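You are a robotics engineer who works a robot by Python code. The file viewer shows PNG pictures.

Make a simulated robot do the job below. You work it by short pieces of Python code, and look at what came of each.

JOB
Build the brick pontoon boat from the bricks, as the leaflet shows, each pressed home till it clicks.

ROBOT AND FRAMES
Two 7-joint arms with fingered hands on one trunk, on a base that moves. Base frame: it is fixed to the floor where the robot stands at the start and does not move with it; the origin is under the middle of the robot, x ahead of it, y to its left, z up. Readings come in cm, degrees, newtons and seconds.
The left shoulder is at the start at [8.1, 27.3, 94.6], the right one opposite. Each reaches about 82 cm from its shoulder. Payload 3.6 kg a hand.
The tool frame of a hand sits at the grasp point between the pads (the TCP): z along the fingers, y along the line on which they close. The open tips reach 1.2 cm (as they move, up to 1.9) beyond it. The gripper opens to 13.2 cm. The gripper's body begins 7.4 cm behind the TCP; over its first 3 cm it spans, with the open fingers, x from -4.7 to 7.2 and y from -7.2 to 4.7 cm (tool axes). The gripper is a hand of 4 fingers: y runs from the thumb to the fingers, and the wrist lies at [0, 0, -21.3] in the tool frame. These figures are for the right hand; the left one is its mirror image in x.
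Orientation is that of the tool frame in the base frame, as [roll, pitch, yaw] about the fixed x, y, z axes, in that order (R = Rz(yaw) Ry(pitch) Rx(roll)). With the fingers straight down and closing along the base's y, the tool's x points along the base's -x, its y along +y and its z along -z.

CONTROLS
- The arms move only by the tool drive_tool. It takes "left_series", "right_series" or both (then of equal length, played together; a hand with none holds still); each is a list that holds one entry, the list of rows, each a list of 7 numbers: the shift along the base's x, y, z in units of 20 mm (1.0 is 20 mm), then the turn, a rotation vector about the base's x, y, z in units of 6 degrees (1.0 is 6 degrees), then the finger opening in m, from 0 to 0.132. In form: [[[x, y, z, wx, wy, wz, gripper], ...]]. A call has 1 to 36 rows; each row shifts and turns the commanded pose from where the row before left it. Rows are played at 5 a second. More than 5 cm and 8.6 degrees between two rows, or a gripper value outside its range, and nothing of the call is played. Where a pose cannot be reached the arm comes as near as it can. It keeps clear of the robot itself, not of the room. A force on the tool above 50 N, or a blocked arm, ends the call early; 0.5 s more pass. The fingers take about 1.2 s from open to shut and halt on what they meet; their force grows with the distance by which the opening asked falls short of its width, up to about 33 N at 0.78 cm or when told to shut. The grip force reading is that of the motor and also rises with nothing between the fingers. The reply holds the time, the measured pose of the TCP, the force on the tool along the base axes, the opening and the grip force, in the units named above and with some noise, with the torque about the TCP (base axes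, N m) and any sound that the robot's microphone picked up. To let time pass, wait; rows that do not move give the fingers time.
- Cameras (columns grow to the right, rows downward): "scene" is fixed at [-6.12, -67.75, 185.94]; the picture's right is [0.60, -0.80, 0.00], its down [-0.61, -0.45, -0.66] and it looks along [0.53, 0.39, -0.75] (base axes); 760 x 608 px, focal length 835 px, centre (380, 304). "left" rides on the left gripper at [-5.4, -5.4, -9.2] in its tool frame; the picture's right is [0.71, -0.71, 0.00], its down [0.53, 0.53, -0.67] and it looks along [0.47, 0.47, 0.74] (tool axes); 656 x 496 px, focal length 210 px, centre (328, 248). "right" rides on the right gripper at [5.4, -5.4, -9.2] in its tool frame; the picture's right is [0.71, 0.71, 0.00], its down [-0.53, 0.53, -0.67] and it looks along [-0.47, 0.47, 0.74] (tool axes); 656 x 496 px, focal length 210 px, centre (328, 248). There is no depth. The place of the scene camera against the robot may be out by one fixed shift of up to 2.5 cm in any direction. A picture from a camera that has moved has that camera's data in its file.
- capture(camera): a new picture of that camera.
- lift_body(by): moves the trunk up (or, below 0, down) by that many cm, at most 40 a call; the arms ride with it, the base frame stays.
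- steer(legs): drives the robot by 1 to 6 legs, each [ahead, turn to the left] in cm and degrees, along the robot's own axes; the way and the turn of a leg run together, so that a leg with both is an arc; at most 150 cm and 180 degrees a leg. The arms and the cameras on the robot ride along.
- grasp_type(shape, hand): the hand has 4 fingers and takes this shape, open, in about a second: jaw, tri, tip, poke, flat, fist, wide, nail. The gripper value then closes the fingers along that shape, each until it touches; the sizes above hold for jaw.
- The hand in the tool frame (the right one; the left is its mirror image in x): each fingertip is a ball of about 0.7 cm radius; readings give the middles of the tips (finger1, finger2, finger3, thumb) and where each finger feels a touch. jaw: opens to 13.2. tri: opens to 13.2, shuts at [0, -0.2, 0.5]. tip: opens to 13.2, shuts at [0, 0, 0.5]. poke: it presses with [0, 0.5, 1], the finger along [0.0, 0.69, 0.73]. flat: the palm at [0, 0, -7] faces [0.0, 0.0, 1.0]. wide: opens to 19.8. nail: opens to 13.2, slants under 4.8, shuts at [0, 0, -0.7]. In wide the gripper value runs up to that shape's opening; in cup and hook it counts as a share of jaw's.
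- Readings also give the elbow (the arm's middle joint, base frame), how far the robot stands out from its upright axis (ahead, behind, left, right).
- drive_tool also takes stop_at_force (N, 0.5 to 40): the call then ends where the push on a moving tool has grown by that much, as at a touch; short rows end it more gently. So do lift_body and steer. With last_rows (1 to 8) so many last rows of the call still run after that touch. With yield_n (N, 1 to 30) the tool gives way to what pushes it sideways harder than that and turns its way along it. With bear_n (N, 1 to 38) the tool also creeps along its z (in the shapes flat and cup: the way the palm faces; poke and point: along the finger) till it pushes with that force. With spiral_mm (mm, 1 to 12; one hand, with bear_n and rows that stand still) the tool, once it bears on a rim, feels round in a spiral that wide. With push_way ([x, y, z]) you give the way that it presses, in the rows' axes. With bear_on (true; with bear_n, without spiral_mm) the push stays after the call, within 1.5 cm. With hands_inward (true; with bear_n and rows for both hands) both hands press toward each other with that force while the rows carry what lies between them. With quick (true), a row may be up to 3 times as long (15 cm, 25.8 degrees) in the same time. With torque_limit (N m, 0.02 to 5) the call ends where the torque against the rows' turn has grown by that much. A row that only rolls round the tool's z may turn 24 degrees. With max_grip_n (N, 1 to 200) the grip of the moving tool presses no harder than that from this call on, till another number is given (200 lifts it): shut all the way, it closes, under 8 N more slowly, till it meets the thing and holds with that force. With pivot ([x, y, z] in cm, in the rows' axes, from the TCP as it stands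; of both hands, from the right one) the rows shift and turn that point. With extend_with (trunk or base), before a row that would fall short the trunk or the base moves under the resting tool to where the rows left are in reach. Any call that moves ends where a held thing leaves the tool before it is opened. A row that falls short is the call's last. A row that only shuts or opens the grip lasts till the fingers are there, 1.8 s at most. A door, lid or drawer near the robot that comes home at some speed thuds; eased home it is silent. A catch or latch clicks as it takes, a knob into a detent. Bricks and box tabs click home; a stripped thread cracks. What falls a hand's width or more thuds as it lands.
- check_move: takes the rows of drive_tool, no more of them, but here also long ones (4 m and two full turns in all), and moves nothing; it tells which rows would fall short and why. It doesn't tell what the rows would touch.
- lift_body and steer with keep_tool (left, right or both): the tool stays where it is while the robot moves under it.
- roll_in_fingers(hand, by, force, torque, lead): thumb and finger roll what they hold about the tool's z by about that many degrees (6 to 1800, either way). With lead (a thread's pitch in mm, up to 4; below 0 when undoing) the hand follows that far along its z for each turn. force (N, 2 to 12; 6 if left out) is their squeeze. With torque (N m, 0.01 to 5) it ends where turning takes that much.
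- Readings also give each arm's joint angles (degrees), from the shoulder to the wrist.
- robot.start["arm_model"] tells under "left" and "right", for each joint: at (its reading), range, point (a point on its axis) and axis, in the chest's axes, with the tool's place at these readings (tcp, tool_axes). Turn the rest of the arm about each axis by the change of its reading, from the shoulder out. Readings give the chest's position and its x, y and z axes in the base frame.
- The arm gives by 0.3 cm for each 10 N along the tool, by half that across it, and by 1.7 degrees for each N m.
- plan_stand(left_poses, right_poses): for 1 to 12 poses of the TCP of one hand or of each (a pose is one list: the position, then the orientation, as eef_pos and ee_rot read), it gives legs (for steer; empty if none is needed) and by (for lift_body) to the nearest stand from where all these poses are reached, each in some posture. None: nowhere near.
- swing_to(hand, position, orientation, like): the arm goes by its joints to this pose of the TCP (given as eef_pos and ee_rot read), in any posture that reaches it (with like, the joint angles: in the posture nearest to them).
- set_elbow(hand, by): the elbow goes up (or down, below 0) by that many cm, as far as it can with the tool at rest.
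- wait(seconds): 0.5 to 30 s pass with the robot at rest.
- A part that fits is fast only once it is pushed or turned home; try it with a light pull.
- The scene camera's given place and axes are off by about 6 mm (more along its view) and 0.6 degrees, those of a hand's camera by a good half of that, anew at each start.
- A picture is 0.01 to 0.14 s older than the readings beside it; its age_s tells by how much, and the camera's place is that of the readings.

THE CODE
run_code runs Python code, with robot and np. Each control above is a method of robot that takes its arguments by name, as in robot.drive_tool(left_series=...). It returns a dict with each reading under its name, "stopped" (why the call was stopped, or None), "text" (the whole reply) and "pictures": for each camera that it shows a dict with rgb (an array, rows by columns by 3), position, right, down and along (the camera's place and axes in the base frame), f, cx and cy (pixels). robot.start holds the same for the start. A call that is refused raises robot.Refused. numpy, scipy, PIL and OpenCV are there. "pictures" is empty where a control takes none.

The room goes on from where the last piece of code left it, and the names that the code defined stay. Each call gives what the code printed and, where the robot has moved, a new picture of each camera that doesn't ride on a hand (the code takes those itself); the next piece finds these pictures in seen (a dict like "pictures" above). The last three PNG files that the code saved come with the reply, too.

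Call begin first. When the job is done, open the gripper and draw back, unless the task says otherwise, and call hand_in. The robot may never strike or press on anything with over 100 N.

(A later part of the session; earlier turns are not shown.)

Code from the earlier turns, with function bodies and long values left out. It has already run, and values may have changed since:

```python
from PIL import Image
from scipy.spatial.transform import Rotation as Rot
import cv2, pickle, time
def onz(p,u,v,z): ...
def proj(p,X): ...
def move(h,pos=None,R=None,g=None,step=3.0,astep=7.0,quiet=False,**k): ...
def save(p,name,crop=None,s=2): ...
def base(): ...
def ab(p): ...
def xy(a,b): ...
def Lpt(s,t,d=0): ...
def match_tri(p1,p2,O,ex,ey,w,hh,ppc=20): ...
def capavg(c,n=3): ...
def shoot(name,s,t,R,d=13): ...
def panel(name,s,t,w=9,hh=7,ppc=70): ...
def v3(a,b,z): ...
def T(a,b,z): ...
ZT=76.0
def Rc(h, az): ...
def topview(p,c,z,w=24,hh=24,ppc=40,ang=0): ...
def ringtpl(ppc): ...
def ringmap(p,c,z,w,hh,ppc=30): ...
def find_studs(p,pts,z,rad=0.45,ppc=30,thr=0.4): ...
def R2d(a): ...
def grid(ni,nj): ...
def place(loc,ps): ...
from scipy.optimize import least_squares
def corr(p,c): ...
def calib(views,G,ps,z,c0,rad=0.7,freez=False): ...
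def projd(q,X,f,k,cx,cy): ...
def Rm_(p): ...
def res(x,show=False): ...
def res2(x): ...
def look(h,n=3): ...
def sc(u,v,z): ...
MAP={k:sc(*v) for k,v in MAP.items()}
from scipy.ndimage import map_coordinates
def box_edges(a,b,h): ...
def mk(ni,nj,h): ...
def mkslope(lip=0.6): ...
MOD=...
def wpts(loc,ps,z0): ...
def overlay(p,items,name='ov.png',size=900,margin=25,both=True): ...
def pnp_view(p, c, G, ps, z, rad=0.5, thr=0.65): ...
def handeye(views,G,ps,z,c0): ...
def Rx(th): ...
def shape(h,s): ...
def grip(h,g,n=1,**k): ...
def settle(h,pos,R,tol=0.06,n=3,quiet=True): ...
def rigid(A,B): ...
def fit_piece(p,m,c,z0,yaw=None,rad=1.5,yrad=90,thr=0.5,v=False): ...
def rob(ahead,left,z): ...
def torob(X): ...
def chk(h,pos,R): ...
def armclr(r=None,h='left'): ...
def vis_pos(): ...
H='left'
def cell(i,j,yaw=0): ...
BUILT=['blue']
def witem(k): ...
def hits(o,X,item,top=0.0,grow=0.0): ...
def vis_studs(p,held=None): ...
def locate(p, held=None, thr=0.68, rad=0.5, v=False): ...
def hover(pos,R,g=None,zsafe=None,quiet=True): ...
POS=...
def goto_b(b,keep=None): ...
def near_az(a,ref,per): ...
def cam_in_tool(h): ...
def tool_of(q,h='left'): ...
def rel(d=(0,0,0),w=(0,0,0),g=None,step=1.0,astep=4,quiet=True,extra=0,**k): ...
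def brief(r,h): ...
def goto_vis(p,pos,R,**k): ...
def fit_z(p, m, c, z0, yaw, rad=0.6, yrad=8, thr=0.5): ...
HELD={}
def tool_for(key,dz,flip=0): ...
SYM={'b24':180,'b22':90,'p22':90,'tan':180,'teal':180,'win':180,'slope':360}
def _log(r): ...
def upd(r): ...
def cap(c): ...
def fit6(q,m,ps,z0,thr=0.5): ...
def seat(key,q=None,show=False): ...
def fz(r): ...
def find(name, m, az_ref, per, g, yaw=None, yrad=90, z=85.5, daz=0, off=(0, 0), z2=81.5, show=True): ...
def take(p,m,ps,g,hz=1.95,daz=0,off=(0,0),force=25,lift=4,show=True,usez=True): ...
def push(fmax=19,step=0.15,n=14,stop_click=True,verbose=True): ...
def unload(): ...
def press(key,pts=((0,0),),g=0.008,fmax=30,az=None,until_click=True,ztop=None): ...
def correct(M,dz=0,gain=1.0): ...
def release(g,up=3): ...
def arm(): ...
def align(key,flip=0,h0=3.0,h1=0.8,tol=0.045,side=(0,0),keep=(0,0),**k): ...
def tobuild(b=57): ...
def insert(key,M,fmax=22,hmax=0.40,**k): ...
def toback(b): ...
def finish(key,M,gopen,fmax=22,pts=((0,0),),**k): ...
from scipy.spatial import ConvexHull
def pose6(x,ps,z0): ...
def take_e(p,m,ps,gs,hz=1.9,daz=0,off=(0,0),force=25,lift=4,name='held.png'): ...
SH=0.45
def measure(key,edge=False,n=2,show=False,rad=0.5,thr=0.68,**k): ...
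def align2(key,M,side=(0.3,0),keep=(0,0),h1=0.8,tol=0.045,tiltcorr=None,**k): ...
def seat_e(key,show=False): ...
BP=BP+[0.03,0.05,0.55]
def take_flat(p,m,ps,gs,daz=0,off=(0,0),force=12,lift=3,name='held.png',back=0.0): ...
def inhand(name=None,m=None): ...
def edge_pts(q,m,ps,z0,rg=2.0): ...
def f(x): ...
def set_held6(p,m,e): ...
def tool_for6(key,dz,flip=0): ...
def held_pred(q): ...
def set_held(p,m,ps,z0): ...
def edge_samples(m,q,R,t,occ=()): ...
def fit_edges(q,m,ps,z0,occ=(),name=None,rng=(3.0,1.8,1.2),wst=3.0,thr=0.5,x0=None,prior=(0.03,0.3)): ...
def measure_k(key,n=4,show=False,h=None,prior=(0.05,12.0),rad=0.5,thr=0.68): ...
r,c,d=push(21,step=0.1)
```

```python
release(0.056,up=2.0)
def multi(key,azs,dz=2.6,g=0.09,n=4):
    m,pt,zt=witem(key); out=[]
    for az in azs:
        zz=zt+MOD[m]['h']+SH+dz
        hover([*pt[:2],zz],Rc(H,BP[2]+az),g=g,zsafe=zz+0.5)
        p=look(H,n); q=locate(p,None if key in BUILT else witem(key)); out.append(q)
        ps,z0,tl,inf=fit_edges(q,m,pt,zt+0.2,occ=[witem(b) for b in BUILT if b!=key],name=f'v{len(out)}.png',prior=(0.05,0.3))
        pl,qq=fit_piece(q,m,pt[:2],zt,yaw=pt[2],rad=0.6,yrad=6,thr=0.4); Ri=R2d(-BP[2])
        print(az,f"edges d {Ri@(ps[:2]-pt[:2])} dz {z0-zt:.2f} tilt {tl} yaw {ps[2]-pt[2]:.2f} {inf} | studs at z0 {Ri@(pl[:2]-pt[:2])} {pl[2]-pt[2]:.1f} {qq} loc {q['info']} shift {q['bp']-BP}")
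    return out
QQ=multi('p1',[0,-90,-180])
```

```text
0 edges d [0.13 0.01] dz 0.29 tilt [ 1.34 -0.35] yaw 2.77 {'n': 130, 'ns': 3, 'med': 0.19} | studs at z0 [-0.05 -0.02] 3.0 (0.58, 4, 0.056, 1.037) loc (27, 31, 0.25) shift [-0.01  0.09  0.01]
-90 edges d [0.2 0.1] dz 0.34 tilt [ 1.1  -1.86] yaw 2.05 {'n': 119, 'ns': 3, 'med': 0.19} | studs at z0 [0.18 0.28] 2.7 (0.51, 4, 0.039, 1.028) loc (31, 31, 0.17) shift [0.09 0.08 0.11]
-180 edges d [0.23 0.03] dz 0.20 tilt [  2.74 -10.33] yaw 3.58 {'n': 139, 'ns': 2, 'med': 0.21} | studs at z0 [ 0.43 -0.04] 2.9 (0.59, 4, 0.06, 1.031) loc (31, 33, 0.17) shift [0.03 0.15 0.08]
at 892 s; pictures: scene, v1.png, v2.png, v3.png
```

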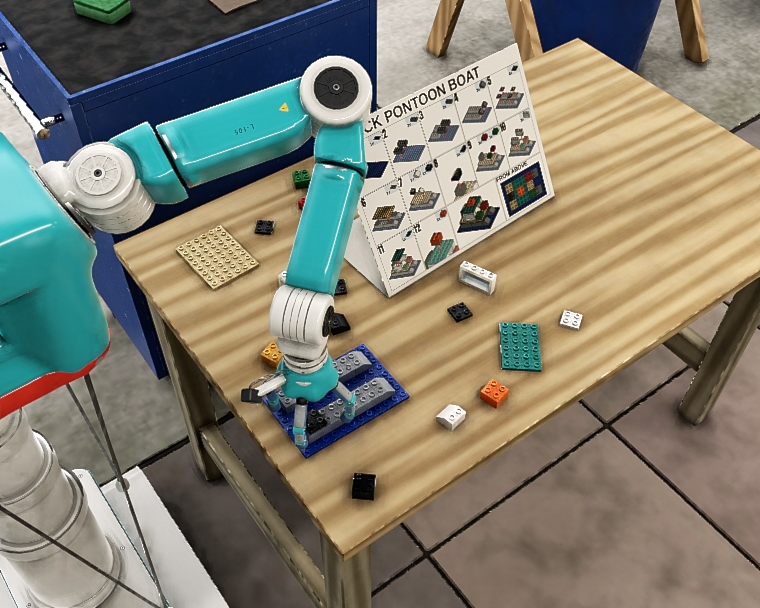

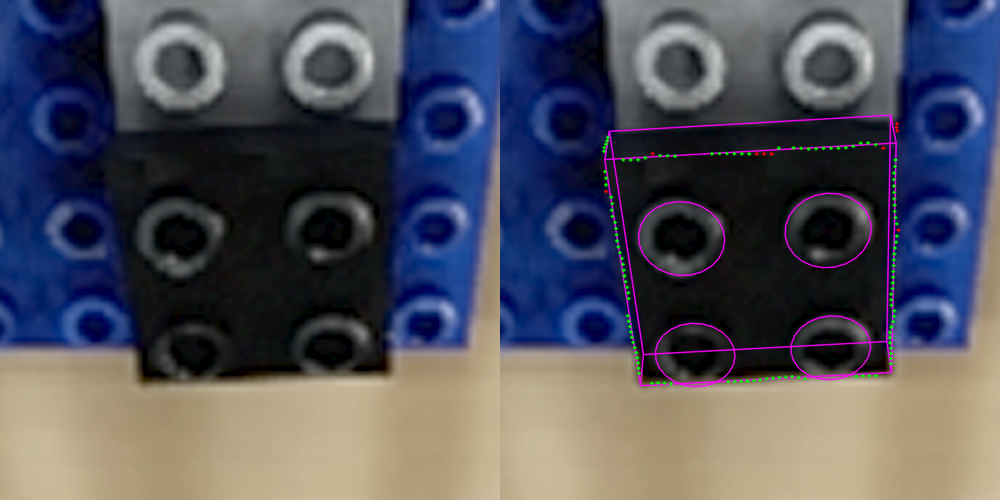

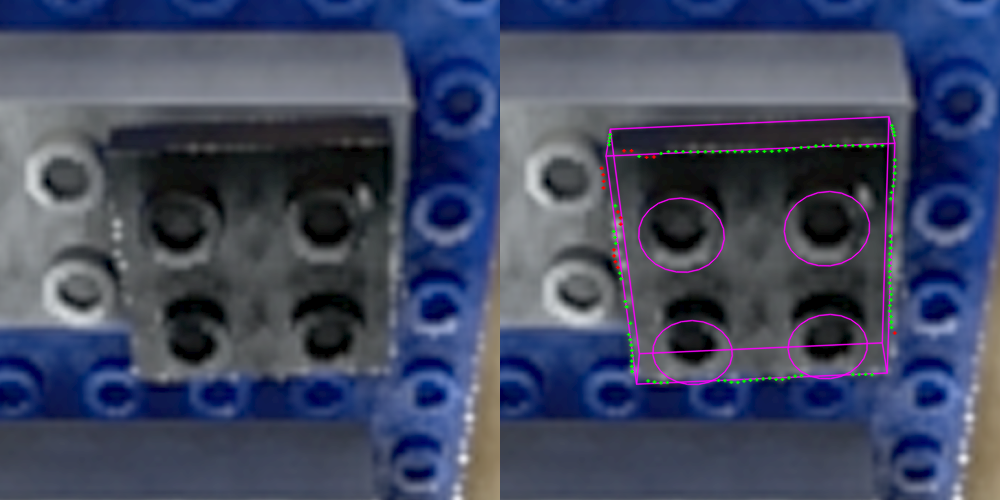

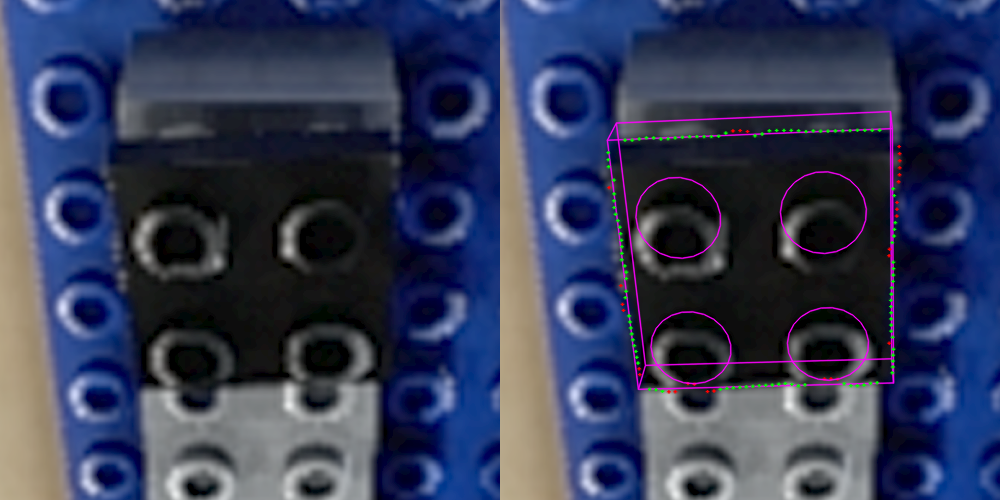

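```python
BP=BP+[0.05,0.1,0.05]
def tri_seat(key,QQ,thr=0.4,h0=0.2):
    m,pt,zt=witem(key); M=MOD[m]; obs=[]
    for q in QQ:
        pl,qq=fit_piece(q,m,pt[:2],zt+h0,yaw=pt[2],rad=0.6,yrad=6,thr=thr); z=zt+h0+M['h']+SH
        o=find_studs(q,place(M['studs'],pl),z,0.2,thr=thr)
        if len(o): obs.append((q,np.c_[M['studs'][o[:,0].astype(int)],np.full(len(o),M['h']+SH)],proj(q,np.c_[o[:,1:3],np.full(len(o),z)])))
    def f(x):
        R,t=pose6(x,pt,zt); return np.concatenate([(proj(q,R.apply(A)+t)-uv).ravel() for q,A,uv in obs]+[x[3:5]*0.02])
    s=least_squares(f,np.r_[0,0,h0,0,0,0],loss='soft_l1',f_scale=0.3); print('tri',key,s.x.round(3).tolist(),'rms',np.std(s.fun).round(2),len(s.fun)//2); return s.x
x=tri_seat('p1',QQ)
def slide(key,x,az=0,f=4,over=1.15):
    m,pt,zt=witem(key); z=zt+x[2]+MOD[m]['h']+SH+1.3; c=place(x[None,:2],pt)[0]
    hover([*c,z+1.5],Rc(H,BP[2]+az+x[5]),g=0.008,zsafe=z+2); upd(robot.wait(seconds=0.5))
    p=look(H,2); q=locate(p,witem(key)); goto_vis(q,[*c,z+0.5],Rc(H,BP[2]+az+x[5]),step=0.5)
    r=rel([0,0,-1.2],step=0.06,stop_at_force=2.5,quiet=False)
    if fz(upd(robot.wait(seconds=0.5)))<f-1: rel([0,0,-0.08],extra=2)
    d=(pt[:2]-c)*over
    for i in range(4):
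        r=rel([*(d/4),0],[0,0,-x[5]/4],extra=2); print(r['left_mean force'],r['left_eef_pos'])
    return r
r=slide('p1',x)
```

```text
tri p1 [0.164, -0.113, 0.37, 0.539, -0.17, 2.822] rms 0.27 13
t=902.3 pos=[43.23, -20.64, 81.23] rot=[-179.7, -0.4, -149.7] F=[0.2, -0.1, 2.9] M=[0.04, -0.05, -0.02] w=0.96 gf=0.1 | stopped in row 12 (left hand): the force on the tool changed by as much as was asked; 
[0.46, -0.85, 4.5] [43.2, -20.61, 81.22]
[0.5, -0.81, 4.73] [43.19, -20.6, 81.25]
[0.82, -0.66, 4.34] [43.2, -20.32, 81.3]
[0.45, -0.88, 3.83] [43.19, -20.29, 81.29]
at 907 s; pictures: scene
```

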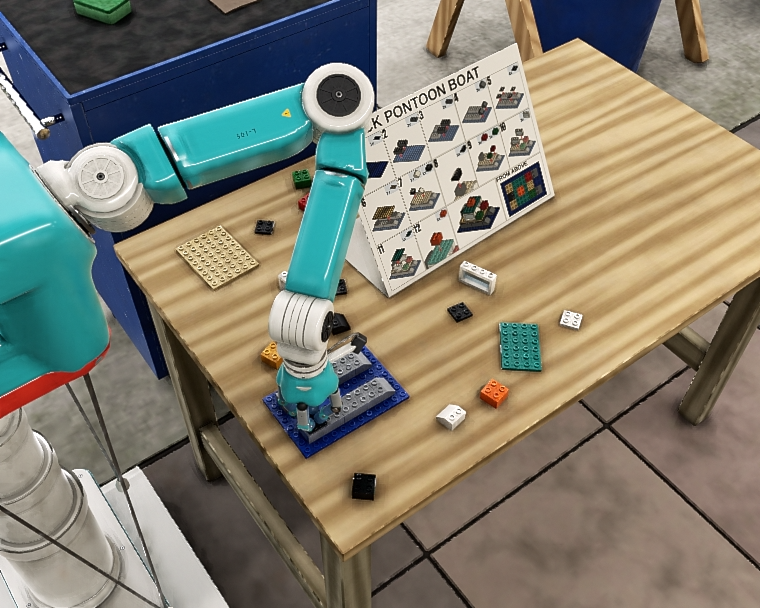

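```python
rel([0,0,1.5],step=0.3)
def multi(key,azs,dz=2.6,g=0.09,n=4,show=True):
    m,pt,zt=witem(key); out=[]; ims=[]
    for az in azs:
        zz=zt+MOD[m]['h']+SH+dz
        hover([*pt[:2],zz],Rc(H,BP[2]+az),g=g,zsafe=zz+0.5)
        p=look(H,n); q=locate(p,None if key in BUILT else witem(key)); out.append(q)
        pl,qq=fit_piece(q,m,pt[:2],zt,yaw=pt[2],rad=0.6,yrad=6,thr=0.4); Ri=R2d(-BP[2])
        print(az,f"studs at z0 {Ri@(pl[:2]-pt[:2])} {pl[2]-pt[2]:.1f} {qq} loc {q['info']} shift {q['bp']-BP}")
        if show: overlay(q,[(m,pt,zt,(0,255,0))],name='tmp.png',size=480,margin=22,both=False); ims.append(np.array(Image.open('tmp.png')))
    if show:
        Image.fromarray(np.hstack(ims)).save('ov.png'); import os; os.remove('tmp.png')
    return out
QQ=multi('p1',[0,-90]); x=tri_seat('p1',QQ)
```

```text
0 studs at z0 [-0.19 -0.02] -0.3 (0.57, 4, 0.043, 1.021) loc (30, 33, 0.24) shift [ 0.03 -0.05  0.01]
-90 studs at z0 [-0.    0.25] 0.3 (0.55, 4, 0.05, 1.039) loc (31, 34, 0.19) shift [-0.03 -0.07  0.18]
tri p1 [0.033, 0.011, 0.335, 0.517, -1.089, -0.291] rms 0.25 9
at 914 s; pictures: scene, ov.png
```

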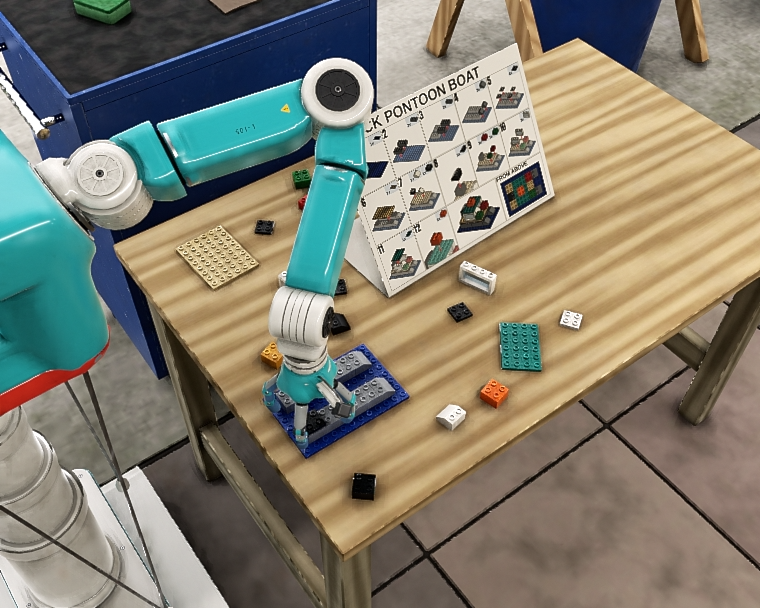

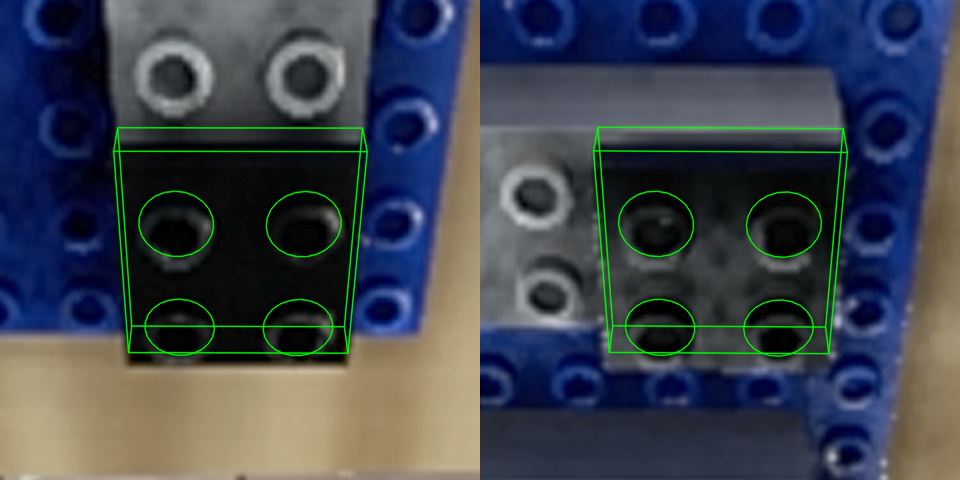

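```python
c=press('p1',fmax=30,ztop=witem('p1')[2]+0.64+SH+0.3); grip(H,0.07,quiet=True); upd(robot.wait(seconds=0.5))
print(c)
QQ=multi('p1',[-90]); 
if c: BUILT.append('p1')
```

```text
t=920.0 pos=[43.27, -20.46, 81.21] rot=[179.9, -0.1, 117.5] F=[-0.6, -0.5, 1.9] M=[-0.02, -0.01, -0.02] w=0.8 gf=0.0 | stopped in row 9 (left hand): the force on the tool changed by as much as was asked; 
   SOUND: heard: click
push [(4.4, 81.19), (7.0, 81.2), (8.6, 81.13), (9.1, 80.89), (11.5, 80.93)] [0.67, 0.01, 11.48] [0.03, -0.02, -0.03]
True
-90 studs at z0 [-0.01 -0.  ] 0.3 (0.66, 4, 0.009, 1.004) loc (29, 31, 0.18) shift [-0.01 -0.05  0.01]
at 929 s; pictures: scene, ov.png
```

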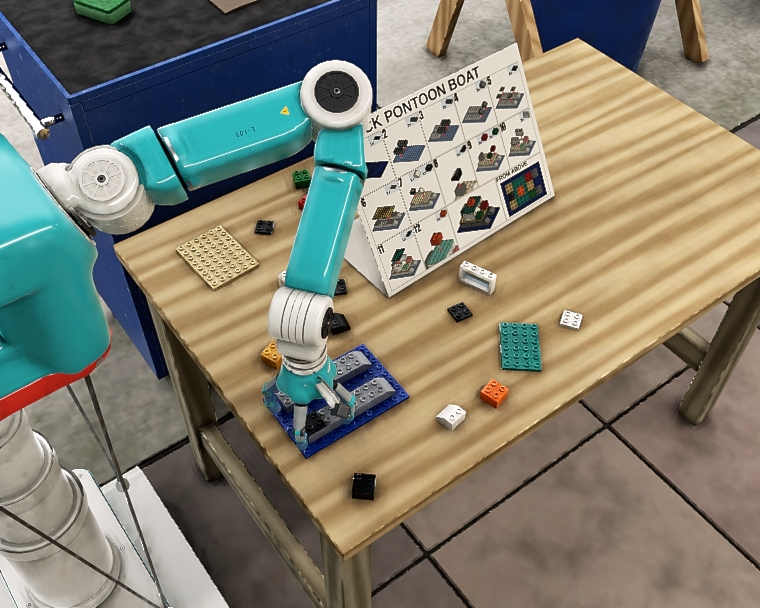

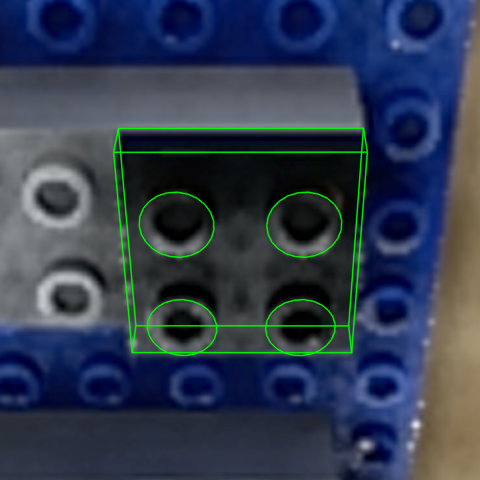

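```python
r=hover(T(22,20,88),Rc(H,-107),g=0.05); r=upd(robot.set_elbow(hand='left',by=3)); arm()
p,ps=find('bp4','p22',-70,90,0.048,yrad=45,daz=45,z=83,z2=80.5,show=False); arm()
print(fit_edges(p,'p22',ps,ZT,name='find.png'))
```

```text
tcp [22.02 19.92] 88.05 elbow [23.75 43.58] 126.38 [24.1, 120.3, -52.5, 119.7, -74.0, 52.6, -34.0] clr [17.8 17.1 15.  26.9]
at [76.89, -25.13, 82.86] want [ 76.82 -25.1   83.  ] [19.5, 108.5, -62.5, 77.2, -55.5, 53.9, -40.1] clr [11.7 10.9  7.3 19.4]
bp4 [ 76.88 -25.22 -23.97] (0.54, 2, 0.001, 1.001)
at [76.75, -25.38, 80.65] want [ 76.88 -25.22  80.5 ] [19.1, 105.3, -62.8, 75.7, -57.8, 52.5, -38.6] clr [10.6 10.1  6.6 18.5]
bp4 [  76.87  -24.93 -114.62] (0.47, 1, None, None)
tcp [41.14 22.  ] 80.65 elbow [26.33 41.18] 118.56 [19.1, 105.3, -62.8, 75.7, -57.8, 52.5, -38.6] clr [10.6 10.1  6.6 18.5]
(array([  76.79,  -24.66, -113.52]), np.float64(75.69523697385085), array([-13.18,  15.49]), {'n': 180, 'ns': 1, 'med': 0.35})
at 938 s; pictures: scene, find.png
```

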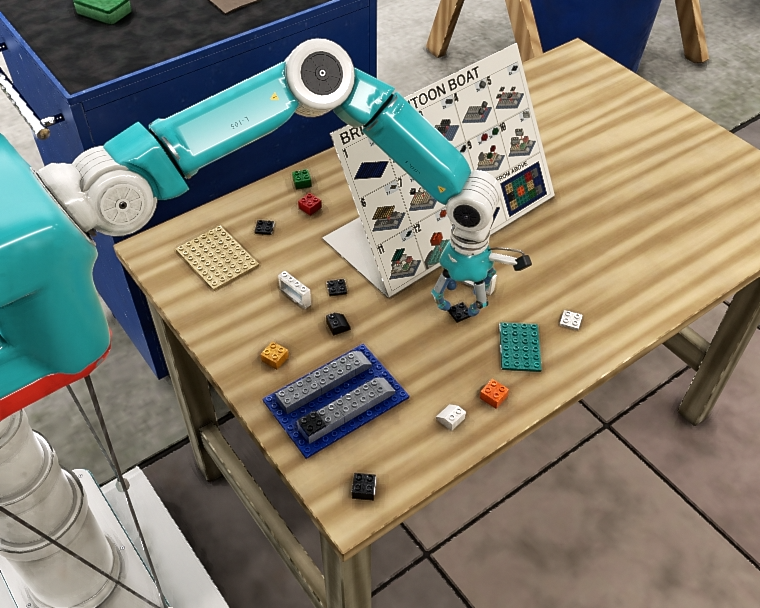

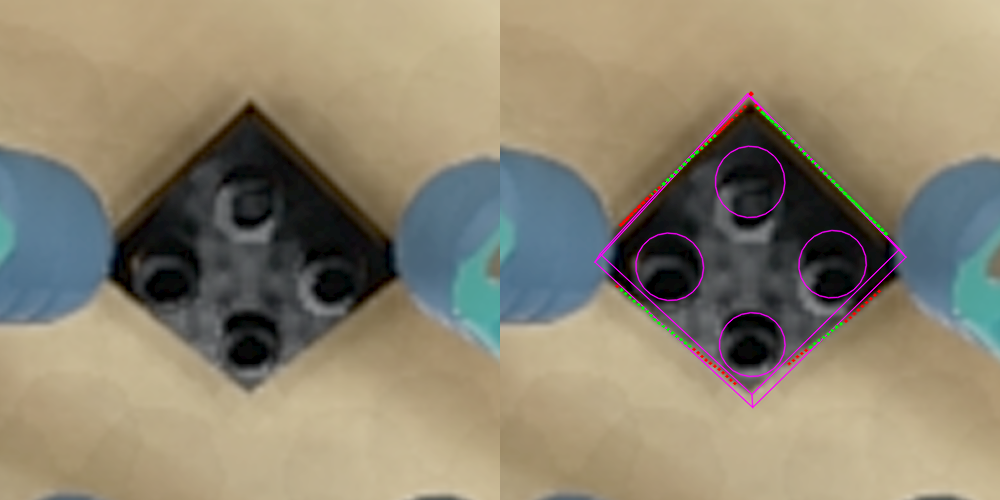

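```python
def sil_edges(m,q,R,t):
    E=MOD[m]['edges']; eq=ConvexHull(E.reshape(-1,3)).equations; o=R.inv().apply(q['position']-t); front=(eq[:,:3]@o+eq[:,3])>0.0; ks=[]
    for k,(a,b) in enumerate(E):
        on=(np.abs(eq[:,:3]@a+eq[:,3])<1e-4)&(np.abs(eq[:,:3]@b+eq[:,3])<1e-4)
        if (on&front).any() and (on&~front).any(): ks.append(k)
    return ks
def fit_sil(q,m,ps,z0,free=(0,1,5),occ=(),name=None,rng=(4.0,2.5,1.5),x0=None):
    M=MOD[m]; x=np.zeros(6) if x0 is None else np.array(x0,float); free=list(free); img=np.sqrt(q['rgb'].astype(np.float32)+4)
    for rg in rng:
        R,t=pose6(x,ps,z0); P,D,K=edge_samples(m,q,R,t,occ); k=np.isin(K,sil_edges(m,q,R,t)); P,D,K=P[k],D[k],K[k]
        uv=proj(q,R.apply(P)+t); d=proj(q,R.apply(P+D*0.05)+t)-uv; d/=np.linalg.norm(d,axis=1)[:,None]; n=d[:,::-1]*[1,-1]
        ss=np.arange(-rg-0.75,rg+0.76,0.25); S=0
        for tt in (-1.2,-0.6,0,0.6,1.2):
            c=uv[:,None]+n[:,None]*ss[None,:,None]+d[:,None]*tt-0.5
            S=S+np.stack([map_coordinates(img[...,k],[c[...,1],c[...,0]],order=1) for k in range(3)],-1)/5
        g=np.linalg.norm(S[:,4:]-S[:,:-4],axis=2); sm=ss[2:-2]; k=g.argmax(1); ok=(k>0)&(k<len(sm)-1)&(g.max(1)>0.6)
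        w=np.maximum(g-0.6*g.max(1,keepdims=True),0)*(np.abs(sm[None]-sm[k][:,None])<=1.0); off=(w*sm).sum(1)/(w.sum(1)+1e-9)
        tgt=uv+n*off[:,None]; P,n,tgt,K=P[ok],n[ok],tgt[ok],K[ok]
        def f(y):
            xx=x.copy(); xx[free]=y; R,t=pose6(xx,ps,z0); return np.r_[((proj(q,R.apply(P)+t)-tgt)*n).sum(1),(y-x[free])*0.02]
        s=least_squares(f,x[free],loss='soft_l1',f_scale=0.4); x[free]=s.x
    R,t=pose6(x,ps,z0); e=s.fun[:len(P)]
    if name:
        allp=proj(q,R.apply(M['edges'].reshape(-1,3))+t); c=(allp.min(0)+allp.max(0))/2; hw=(allp.max(0)-allp.min(0)).max()/2+18; size=460; sc_=size/2/hw
        im=cv2.warpAffine(q['rgb'],np.array([[sc_,0,-(c[0]-hw)*sc_+.5*sc_-.5],[0,sc_,-(c[1]-hw)*sc_+.5*sc_-.5]]),(size,size),flags=cv2.INTER_CUBIC); im=(255*(im/255.)**0.6).astype(np.uint8); raw=im.copy()
        ff=lambda uv:((uv-(c-hw))*sc_*16).astype(np.int32)
        for ed in M['edges']: cv2.polylines(im,[ff(proj(q,R.apply(ed)+t))],False,(255,0,255),1,cv2.LINE_AA,4)
        for u,ee in zip(tgt,e): cv2.circle(im,tuple(int(v) for v in ff(u)),18,(0,255,0) if abs(ee)<0.5 else (255,0,0),-1,cv2.LINE_AA,4)
        th=np.linspace(0,2*np.pi,24)
        for st in M['studs']: cv2.polylines(im,[ff(proj(q,R.apply(np.c_[st[0]+.47*np.cos(th),st[1]+.47*np.sin(th),0*th+M['h']+SH])+t))],False,(255,0,255),1,cv2.LINE_AA,4)
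        Image.fromarray(np.hstack([raw,im])).save(name)
    return np.r_[t[:2],ps[2]+x[5]],t[2],x[3:5],dict(n=len(P),med=round(float(np.median(np.abs(e))),2))
print(fit_sil(p,'p22',ps,ZT,free=(0,1,2,5)))
ps=fit_sil(p,'p22',ps,ZT+0.05,name='find.png')[0]; print(ps)
def take_sil(p,m,ps,gs,daz=45,off=(0,0),force=12,lift=3,hz=None,name='held.png'):
    r=goto_vis(p,[*place(np.array([off]),ps)[0],ZT+(hz or 1.9)],Rc(H,ps[2]+daz),step=0.6,stop_at_force=3)
    if hz is None: r=rel([0,0,-1.0],step=0.08,stop_at_force=2,quiet=True)
    r=upd(robot.wait(seconds=0.5)); p0=look(H); a0=fit_sil(p0,m,ps,ZT+0.05); t0=tool_of(p0)[0]; print('down',a0,t0,fz(r))
    for g in gs: r=grip(H,g,max_grip_n=force,quiet=True); r=upd(robot.wait(seconds=0.5))
    print(r['left_fingertips'],r.get('left_touch'),r['left_finger_force'],r['left_grip_width'],fz(r))
    p1=look(H); a=fit_sil(p1,m,a0[0],ZT+0.05,rng=(7,4,2.5,1.5)); t1,R1=tool_of(p1); print('gripped',a,t1,'off',R1.inv().apply(np.r_[a[0][:2],a[1]]-t1))
    r=rel([0,0,lift],step=0.6); r=upd(robot.wait(seconds=0.5)); print(r.get('left_touch'),r['left_finger_force'],r['left_grip_width'])
    set_held(p1,m,a[0],a[1]); p=look(H,4); m_,pp,zp=held_pred(p)
    for fr in [(0,1,2,3,4,5),(0,1,2,5),(0,1,5)]:
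        e=fit_sil(p,m,pp,zp,free=fr,name=name); t,Rt=tool_of(p); print('lifted',fr,e,'off',Rt.inv().apply(np.r_[e[0][:2],e[1]]-t))
    set_held(p,m,e[0],e[1]); return p
p=take_sil(p,'p22',ps,[0.03,0.022],force=14)
```

```text
(array([  76.83,  -24.8 , -114.63]), np.float64(75.82037156300399), array([0., 0.]), {'n': 130, 'med': 0.06})
[  76.87  -24.92 -114.77]
t=941.7 pos=[76.98, -25.11, 77.41] rot=[-179.9, -0.1, 155.3] F=[-0.1, 0.8, 2.2] M=[0.01, -0.01, 0.04] w=4.79 gf=0.2 | stopped in row 9 (left hand): the force on the tool changed by as much as was asked; 
down (array([  76.9 ,  -24.86, -114.52]), np.float64(76.05), array([0., 0.]), {'n': 127, 'med': 0.2}) [ 76.88 -24.92  77.39] 1.6
[[-1.78, 0.0, 0.36], [-0.03, 1.79, 0.34], [1.8, 0.01, 0.39], [0.0, -1.53, 0.24]] [[-1.52, 0.04, 1.05], [-0.33, 1.54, 1.07], [1.62, 0.0, 0.97], [-0.01, -1.62, 0.93]] 7.7 2.83 6.11
gripped (array([  77.02,  -24.96, -116.32]), np.float64(76.05), array([0., 0.]), {'n': 30, 'med': 0.15}) [ 76.96 -24.96  77.49] off [-0.05  0.03  1.44]
[[-1.62, -0.31, 1.0], [-0.1, 1.58, 1.07], [1.52, 0.03, 1.08], [-0.04, -1.53, 0.95]] 14.2 2.63
lifted (0, 1, 2, 3, 4, 5) (array([  76.81,  -24.8 , -114.54]), np.float64(78.49322686940513), array([ 0.28, -1.06]), {'n': 29, 'med': 0.03}) off [0.08 0.09 1.74]
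lifted (0, 1, 2, 5) (array([  76.79,  -24.75, -114.63]), np.float64(78.4222691410222), array([0., 0.]), {'n': 29, 'med': 0.04}) off [0.11 0.13 1.81]
lifted (0, 1, 5) (array([  76.93,  -24.93, -117.46]), np.float64(78.79709190500881), array([0., 0.]), {'n': 30, 'med': 0.24}) off [-0.09  0.03  1.44]
at 947 s; pictures: scene, find.png, held.png
```

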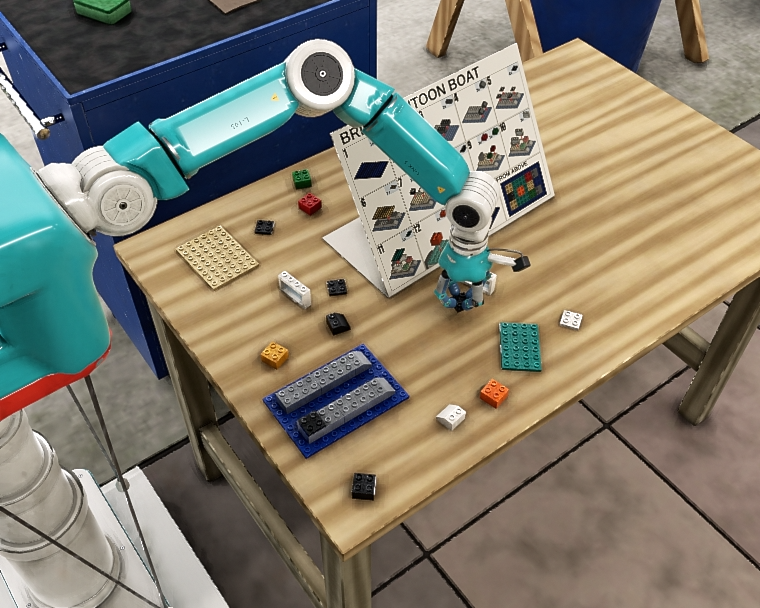

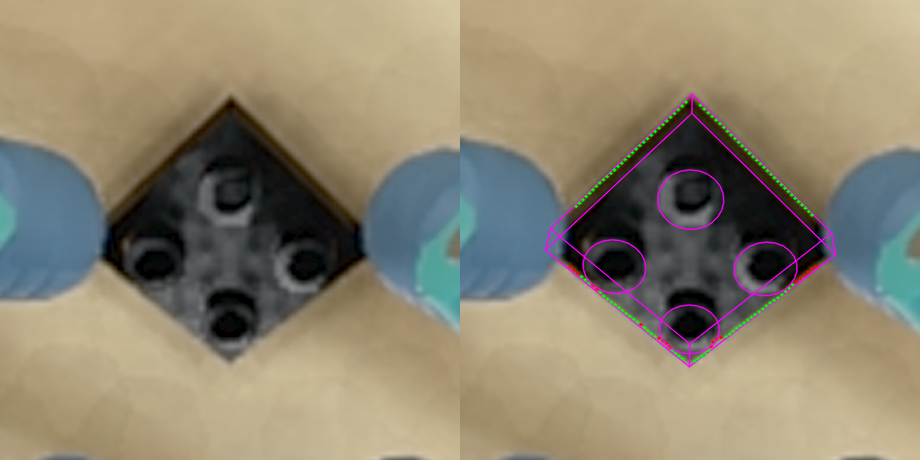

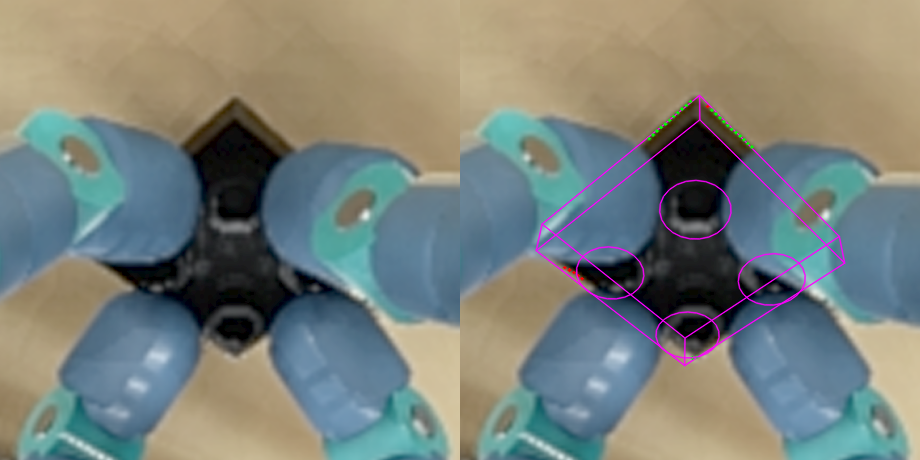

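```python
MOD['p22']['edges']=box_edges(1.545,1.545,0.64)
m_,pp,zp=held_pred(p); t,Rt=tool_of(p)
for fr in [(0,1,2,3,4,5),(0,1,2,5)]:
    e=fit_sil(p,'p22',pp,zp,free=fr); print(e,Rt.inv().apply(np.r_[e[0][:2],e[1]]-t))
set_held(p,'p22',e[0],e[1]); print(HELD)
def measure_p(key,n=3,show=False,rad=0.5,thr=0.68):
    p=look(H,n); q=locate(p,held_pred(p),rad=rad,thr=thr); m,pp,zp=held_pred(q); _,pt,zt=witem(key); Ri=R2d(-BP[2])
    e=Ri@(pp[:2]-pt[:2]); ey=pp[2]-near_az(pt[2],pp[2],SYM[m]); t,Rt=tool_of(q)
    pl,qq=fit_piece(q,m,pp[:2],zp,yaw=pp[2],rad=0.3,yrad=4,thr=0.45)
    print(f"{key}: pred err {e.round(3).tolist()} yaw {ey:.2f} above {zp-zt:.2f} hand tilt {Rt.apply([0,0,1])[:2]*57.3} | studs {Ri@(pl[:2]-pt[:2])} {pl[2]-pp[2]:.1f} {qq} loc {q['info']} shift {q['bp']-BP}")
    if show: overlay(q,[(m,pp,zp),(m,pt,zt,(0,255,0))],margin=35,size=700)
    return dict(q=q,ps=pp,z0=zp,e=e,ey=ey,d=pt[:2]-pp[:2],h=zp-zt,hs=zp-zt,tilt=np.zeros(2))
def flip_for(key,az):
    m,ps,z0=witem(key); cam=ps[2]-HELD['dyaw']+135; per=SYM[m]
    return per*np.round((BP[2]+az-cam)/per)
def align_p(key,az,h0=2.5,h1=0.9,tol=0.035,meas=measure_p,side=(0,0),**k):
    tp,Rt=tool_for(key,h0,flip_for(key,az)); sw=R2d(BP[2])@np.array(side,float)
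    r=hover(tp+[*sw,0],Rt,quiet=False); M=meas(key,**k)
    assert np.linalg.norm(M['e']-side)<0.55 and abs(M['ey'])<5 and M['q']['info'][0]>=6
    M['d']=M['d']+sw; correct(M); rel([0,0,h1-M['h']],step=0.4,stop_at_force=3); upd(robot.wait(seconds=0.5))
    for i in range(5):
        M=meas(key,**k)
        if np.linalg.norm(M['e'])<tol and abs(M['ey'])<0.5: break
        correct(M,gain=0.9 if i else 1.0)
    return M
rel([0,0,5],step=1.2); r=hover(T(20,18,86),Rc(H,-150))
M=align_p('p3',135); M=measure_p('p3',show=True)
```

```text
(array([  76.85,  -24.91, -114.49]), np.float64(78.63993535299589), array([ 0.34, -1.01]), {'n': 29, 'med': 0.04}) [-0.    0.01  1.59]
(array([  76.83,  -24.86, -114.51]), np.float64(78.5753310186825), array([0., 0.]), {'n': 29, 'med': 0.04}) [0.03 0.05 1.66]
{'m': 'p22', 'off': array([0.03, 0.05, 1.66]), 'dyaw': np.float64(-269.84258147253485), 'R': None}
at [52.35, -23.09, 82.72] want [ 52.41 -23.14  82.72] [22.1, 104.7, -46.5, 121.1, -90.3, 59.7, -152.7] clr [11.2 12.2 18.1 23.7]
p3: pred err [-0.171, 0.373] yaw -0.15 above 2.48 hand tilt [0.21 0.44] | studs [-0.16  0.3 ] 0.7 (0.45, 2, 0.017, 0.978) loc (25, 28, 0.15) shift [-0.05 -0.11 -0.09]
p3: pred err [0.061, -0.039] yaw -0.17 above 0.83 hand tilt [0.1 0.9] | studs [ 0.07 -0.12] 1.2 (0.46, 2, 0.019, 0.976) loc (19, 30, 0.31) shift [-0.06 -0.09 -0.01]
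p3: pred err [-0.033, 0.043] yaw -0.18 above 0.79 hand tilt [0.18 0.73] | studs [-0.03 -0.04] 1.3 (0.46, 2, 0.017, 0.979) loc (23, 29, 0.27) shift [-0.   -0.13  0.  ]
p3: pred err [-0.011, -0.027] yaw -0.17 above 0.84 hand tilt [0.21 0.66] | studs [-0.   -0.11] 1.2 (0.46, 2, 0.016, 0.98) loc (24, 31, 0.29) shift [ 0.07 -0.09  0.04]
p3: pred err [-0.011, -0.027] yaw -0.17 above 0.84 hand tilt [0.21 0.66] | studs [-0.   -0.11] 1.2 (0.46, 2, 0.016, 0.979) loc (24, 31, 0.3) shift [ 0.07 -0.09  0.04]
at 960 s; pictures: scene, ov.png
```

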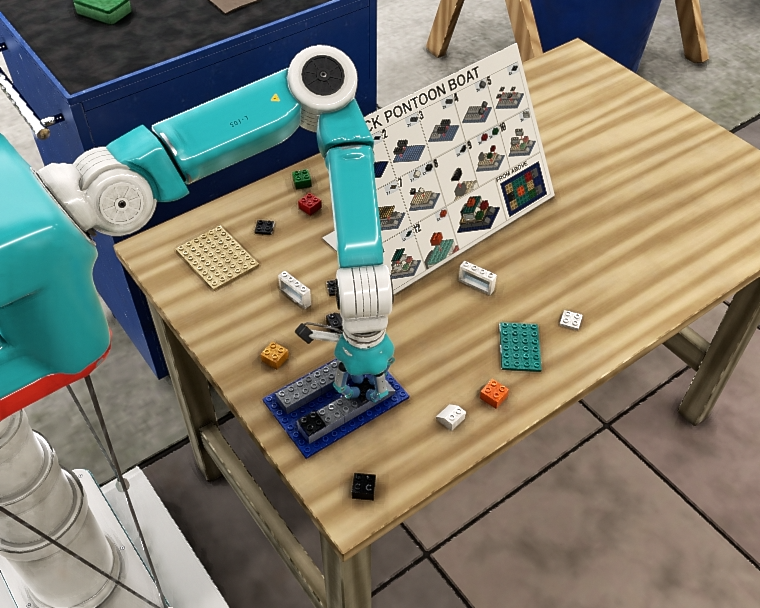

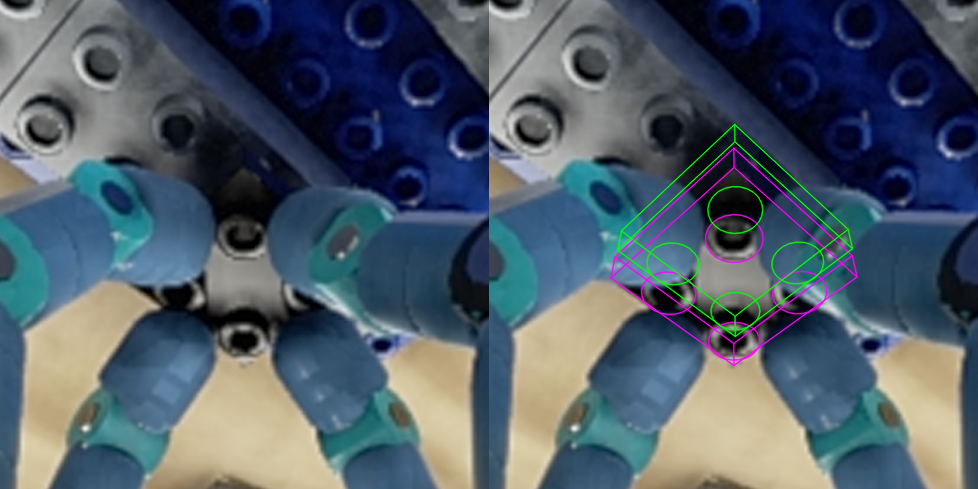

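```python
rel([*(R2d(BP[2])@[0,0.04]),0])
r=rel([0,0,-1.0],step=0.06,stop_at_force=2.5,quiet=False); M=measure_p('p3')
r,c,d=push(13.5,step=0.1); print(r.get('left_touch')); M=measure_p('p3')
```

```text
t=963.8 pos=[52.45, -23.4, 80.51] rot=[-179.6, -0.1, -18.0] F=[0.8, 1.6, 2.6] M=[0.01, -0.04, 0.0] w=2.62 gf=14.0 | stopped in row 13 (left hand): the force on the tool changed by as much as was asked; 
p3: pred err [0.019, -0.017] yaw -0.17 above 0.26 hand tilt [0.09 0.9 ] | studs [ 0.03 -0.1 ] 1.4 (0.47, 2, 0.016, 0.98) loc (20, 28, 0.34) shift [ 0.07 -0.02  0.02]
   SOUND: heard: click
push [(2.9, 80.51), (5.6, 80.48), (6.5, 80.47), (8.9, 80.46), (10.3, 80.39), (10.8, 80.27), (9.5, 80.14), (11.5, 80.22), (13.1, 80.22), (15.3, 80.21)] [2.33, 0.74, 15.3] [0.14, -0.01, 0.03]
[[-1.67, -0.25, 0.96], [0.18, 1.57, 0.94], [1.64, -0.14, 1.0], [0.06, -1.59, 0.97]]
p3: pred err [0.029, -0.02] yaw -0.16 above -0.06 hand tilt [0.1  0.08] | studs [ 0.08 -0.11] 1.6 (0.43, 3, 0.079, 1.027) loc (14, 21, 0.19) shift [-0.07 -0.1  -0.08]
at 971 s; pictures: scene
```

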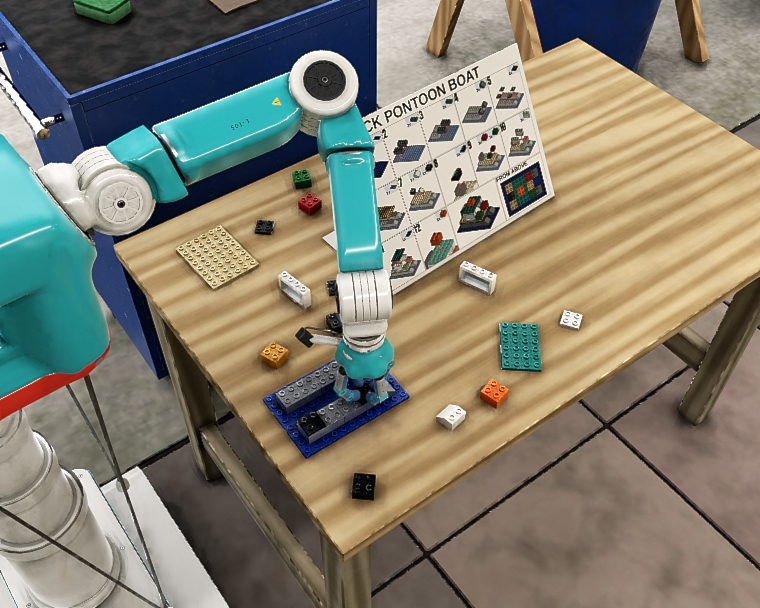

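```python
def release4(g1=0.034,g2=0.05):
    unload(); rel([0,0,0.08]); grip(H,g1,quiet=True); rel([0,0,0.8],step=0.4); rel([0,0,2.2],g=g2,step=0.8); upd(robot.wait(seconds=0.5))
release4(); QQ=multi('p3',[-180]); BUILT.append('p3')
q=QQ[0]
for z in np.unique(vis_studs(q)[:,2].round(2)):
    X=vis_studs(q); X=X[np.abs(X[:,2]-z)<.01]; o=find_studs(q,X,z,0.25,thr=0.65)
    if len(o): d=(o[:,1:3]-X[o[:,0].astype(int),:2])@R2d(BP[2]); print(z,len(o),d.mean(0).round(3).tolist(),d.std(0).round(3).tolist())
```

```text
-180 studs at z0 [-0.03 -0.02] 0.3 (0.65, 4, 0.017, 0.988) loc (31, 38, 0.3) shift [ 0.01 -0.08  0.07]
77.09 23 [0.001, -0.012] [0.013, 0.015]
79.01 21 [-0.006, 0.006] [0.007, 0.007]
79.65 5 [-0.012, -0.013] [0.021, 0.011]
at 978 s; pictures: scene, ov.png
```

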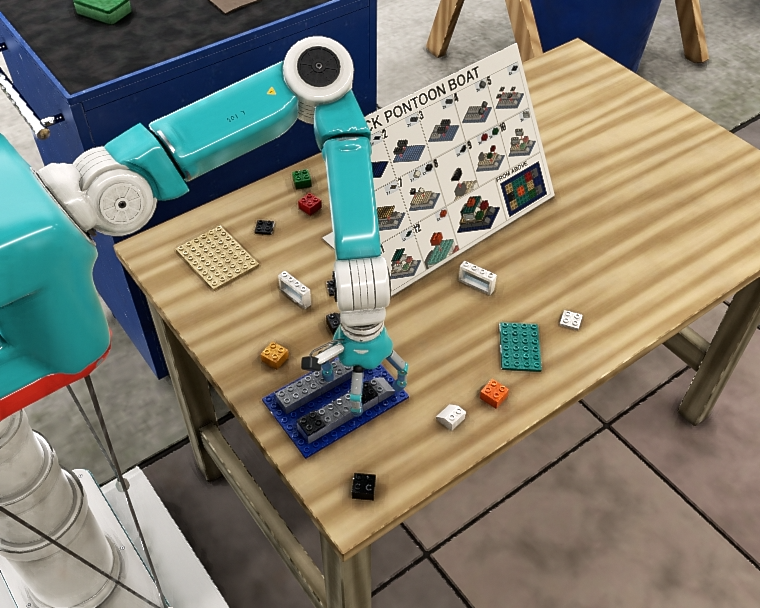

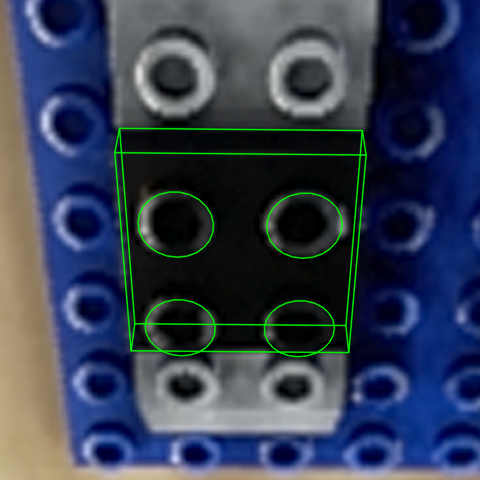

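```python
toback(64)
Rt=Rot.from_rotvec(np.cross([0,0,1],v3(-0.8,-0.6,0))*np.radians(18))*Rc(H,-150)
print(ab(xy(27,39.7)+Rt.apply([0,0,-21.3])[:2]),chk(H,T(26.8,39.7,78.4),Rt))
r=move(H,T(24,37,85),Rt,g=0.06,quiet=True); r=upd(robot.wait(seconds=0.7)); arm()
r=move(H,T(26,38.5,83.5),Rt,step=1,quiet=True); r=upd(robot.wait(seconds=0.7)); arm()
p=look(H); save(p,'left.png',s=2,crop=(78,0,578,330))
print(fit_piece(p,'p22',MAP['bp2'],ZT,yrad=45,thr=0.4))
```

```text
tcp [14.12 14.76] 87.98 elbow [26.35 39.36] 118.69 [27.1, 102.7, -38.3, 122.8, -86.4, 71.5, -12.8] clr [11.5 12.5 23.4 34.5]
base None [-32.56  64.27] -106.3 tcp [13.98 32.1 ] [26.9, 102.9, -38.3, 122.8, -86.2, 71.1, -13.0] [11.7 10.  15.  22.7]
tcp [13.98 32.1 ] 87.94 elbow [26.01 56.88] 118.7 [26.9, 102.9, -38.3, 122.8, -86.2, 71.1, -13.0] clr [11.7 10.  15.  22.7]
[21.73 35.75] every row is in reach
tcp [23.94 36.9 ] 85.05 elbow [26.42 57.37] 118.94 [21.8, 104.7, -43.6, 116.2, -95.2, 77.6, -61.9] clr [12.   7.5  4.2 15.9]
tcp [25.96 38.54] 83.49 elbow [25.96 58.33] 119.93 [18.1, 107.2, -45.9, 115.2, -96.1, 71.2, -63.9] clr [13.4  6.4  2.4 13.1]
(array([ 68.76,  -4.71, -42.6 ]), (0.71, 4, 0.012, 0.998))
at 989 s; pictures: scene, left.png
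```

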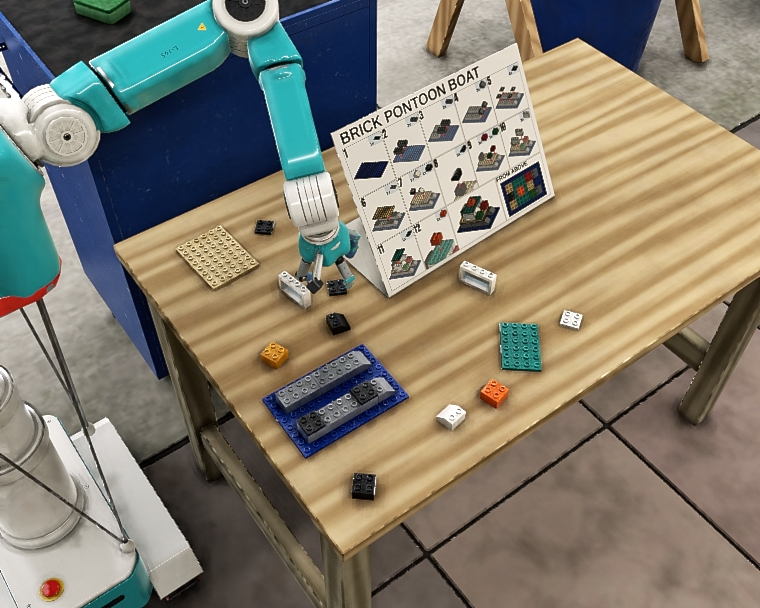

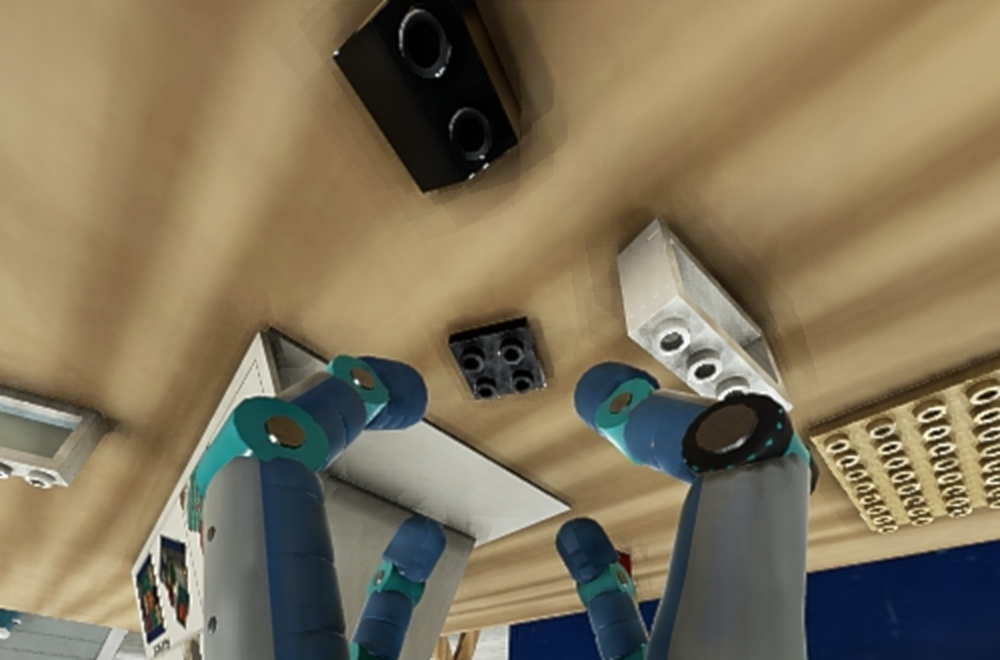

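```python
print('leaflet corners',ab(onz(p,268/2+78,328/2,76.0)),ab(onz(p,570/2+78,511/2,76.2)))
psb=np.array([68.76,-4.71,-42.6]); print(ab(psb), fit_piece(p,'win',POS['win1'][:2],ZT,yaw=83,yrad=10))
Rt=Rot.from_rotvec(np.cross([0,0,1],v3(-0.7,-0.7,0))*np.radians(15))*Rc(H,-107)
tp=np.r_[psb[:2],77.1]-Rt.apply([0,0,1.2])
r=move(H,tp+v3(-0.5,-0.5,4.5),Rt,g=0.002,step=1,quiet=True); r=upd(robot.wait(seconds=1)); arm()
r=move(H,tp+[0,0,0.6],Rt,step=0.5,stop_at_force=2.5,quiet=False); arm()
r=rel([0,0,-1.2],step=0.07,stop_at_force=2.5,quiet=False); r=upd(robot.wait(seconds=0.5)); print(r.get('left_touch'),fz(r))
```

```text
leaflet corners [33.56 32.38] [32.63 51.66]
[27.5  39.46] (array([62.82, -0.26, 82.98]), (0.61, 2, 0.008, 0.99))
tcp [26.89 38.8 ] 82.76 elbow [25.93 58.32] 119.86 [16.3, 107.4, -46.0, 111.4, -91.6, 67.9, -26.9] clr [13.3  5.3  1.7  9.1]
t=993.8 pos=[68.29, -5.0, 78.82] rot=[165.1, -0.1, 118.2] F=[-0.4, -0.7, 0.3] M=[0.02, -0.03, -0.02] w=0.0 gf=13.9 | 
tcp [27.13 39.05] 78.82 elbow [26.78 58.02] 117.03 [14.5, 102.4, -47.8, 108.7, -96.3, 65.6, -25.6] clr [10.7  3.   2.   7.3]
t=996.0 pos=[68.36, -4.97, 78.3] rot=[165.1, 0.0, 118.2] F=[0.1, 0.5, 0.8] M=[0.0, -0.01, 0.0] w=0.0 gf=13.8 | stopped in row 8 (left hand): the force on the tool changed by as much as was asked; 
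None 1.68
at 996 s; pictures: scene
```

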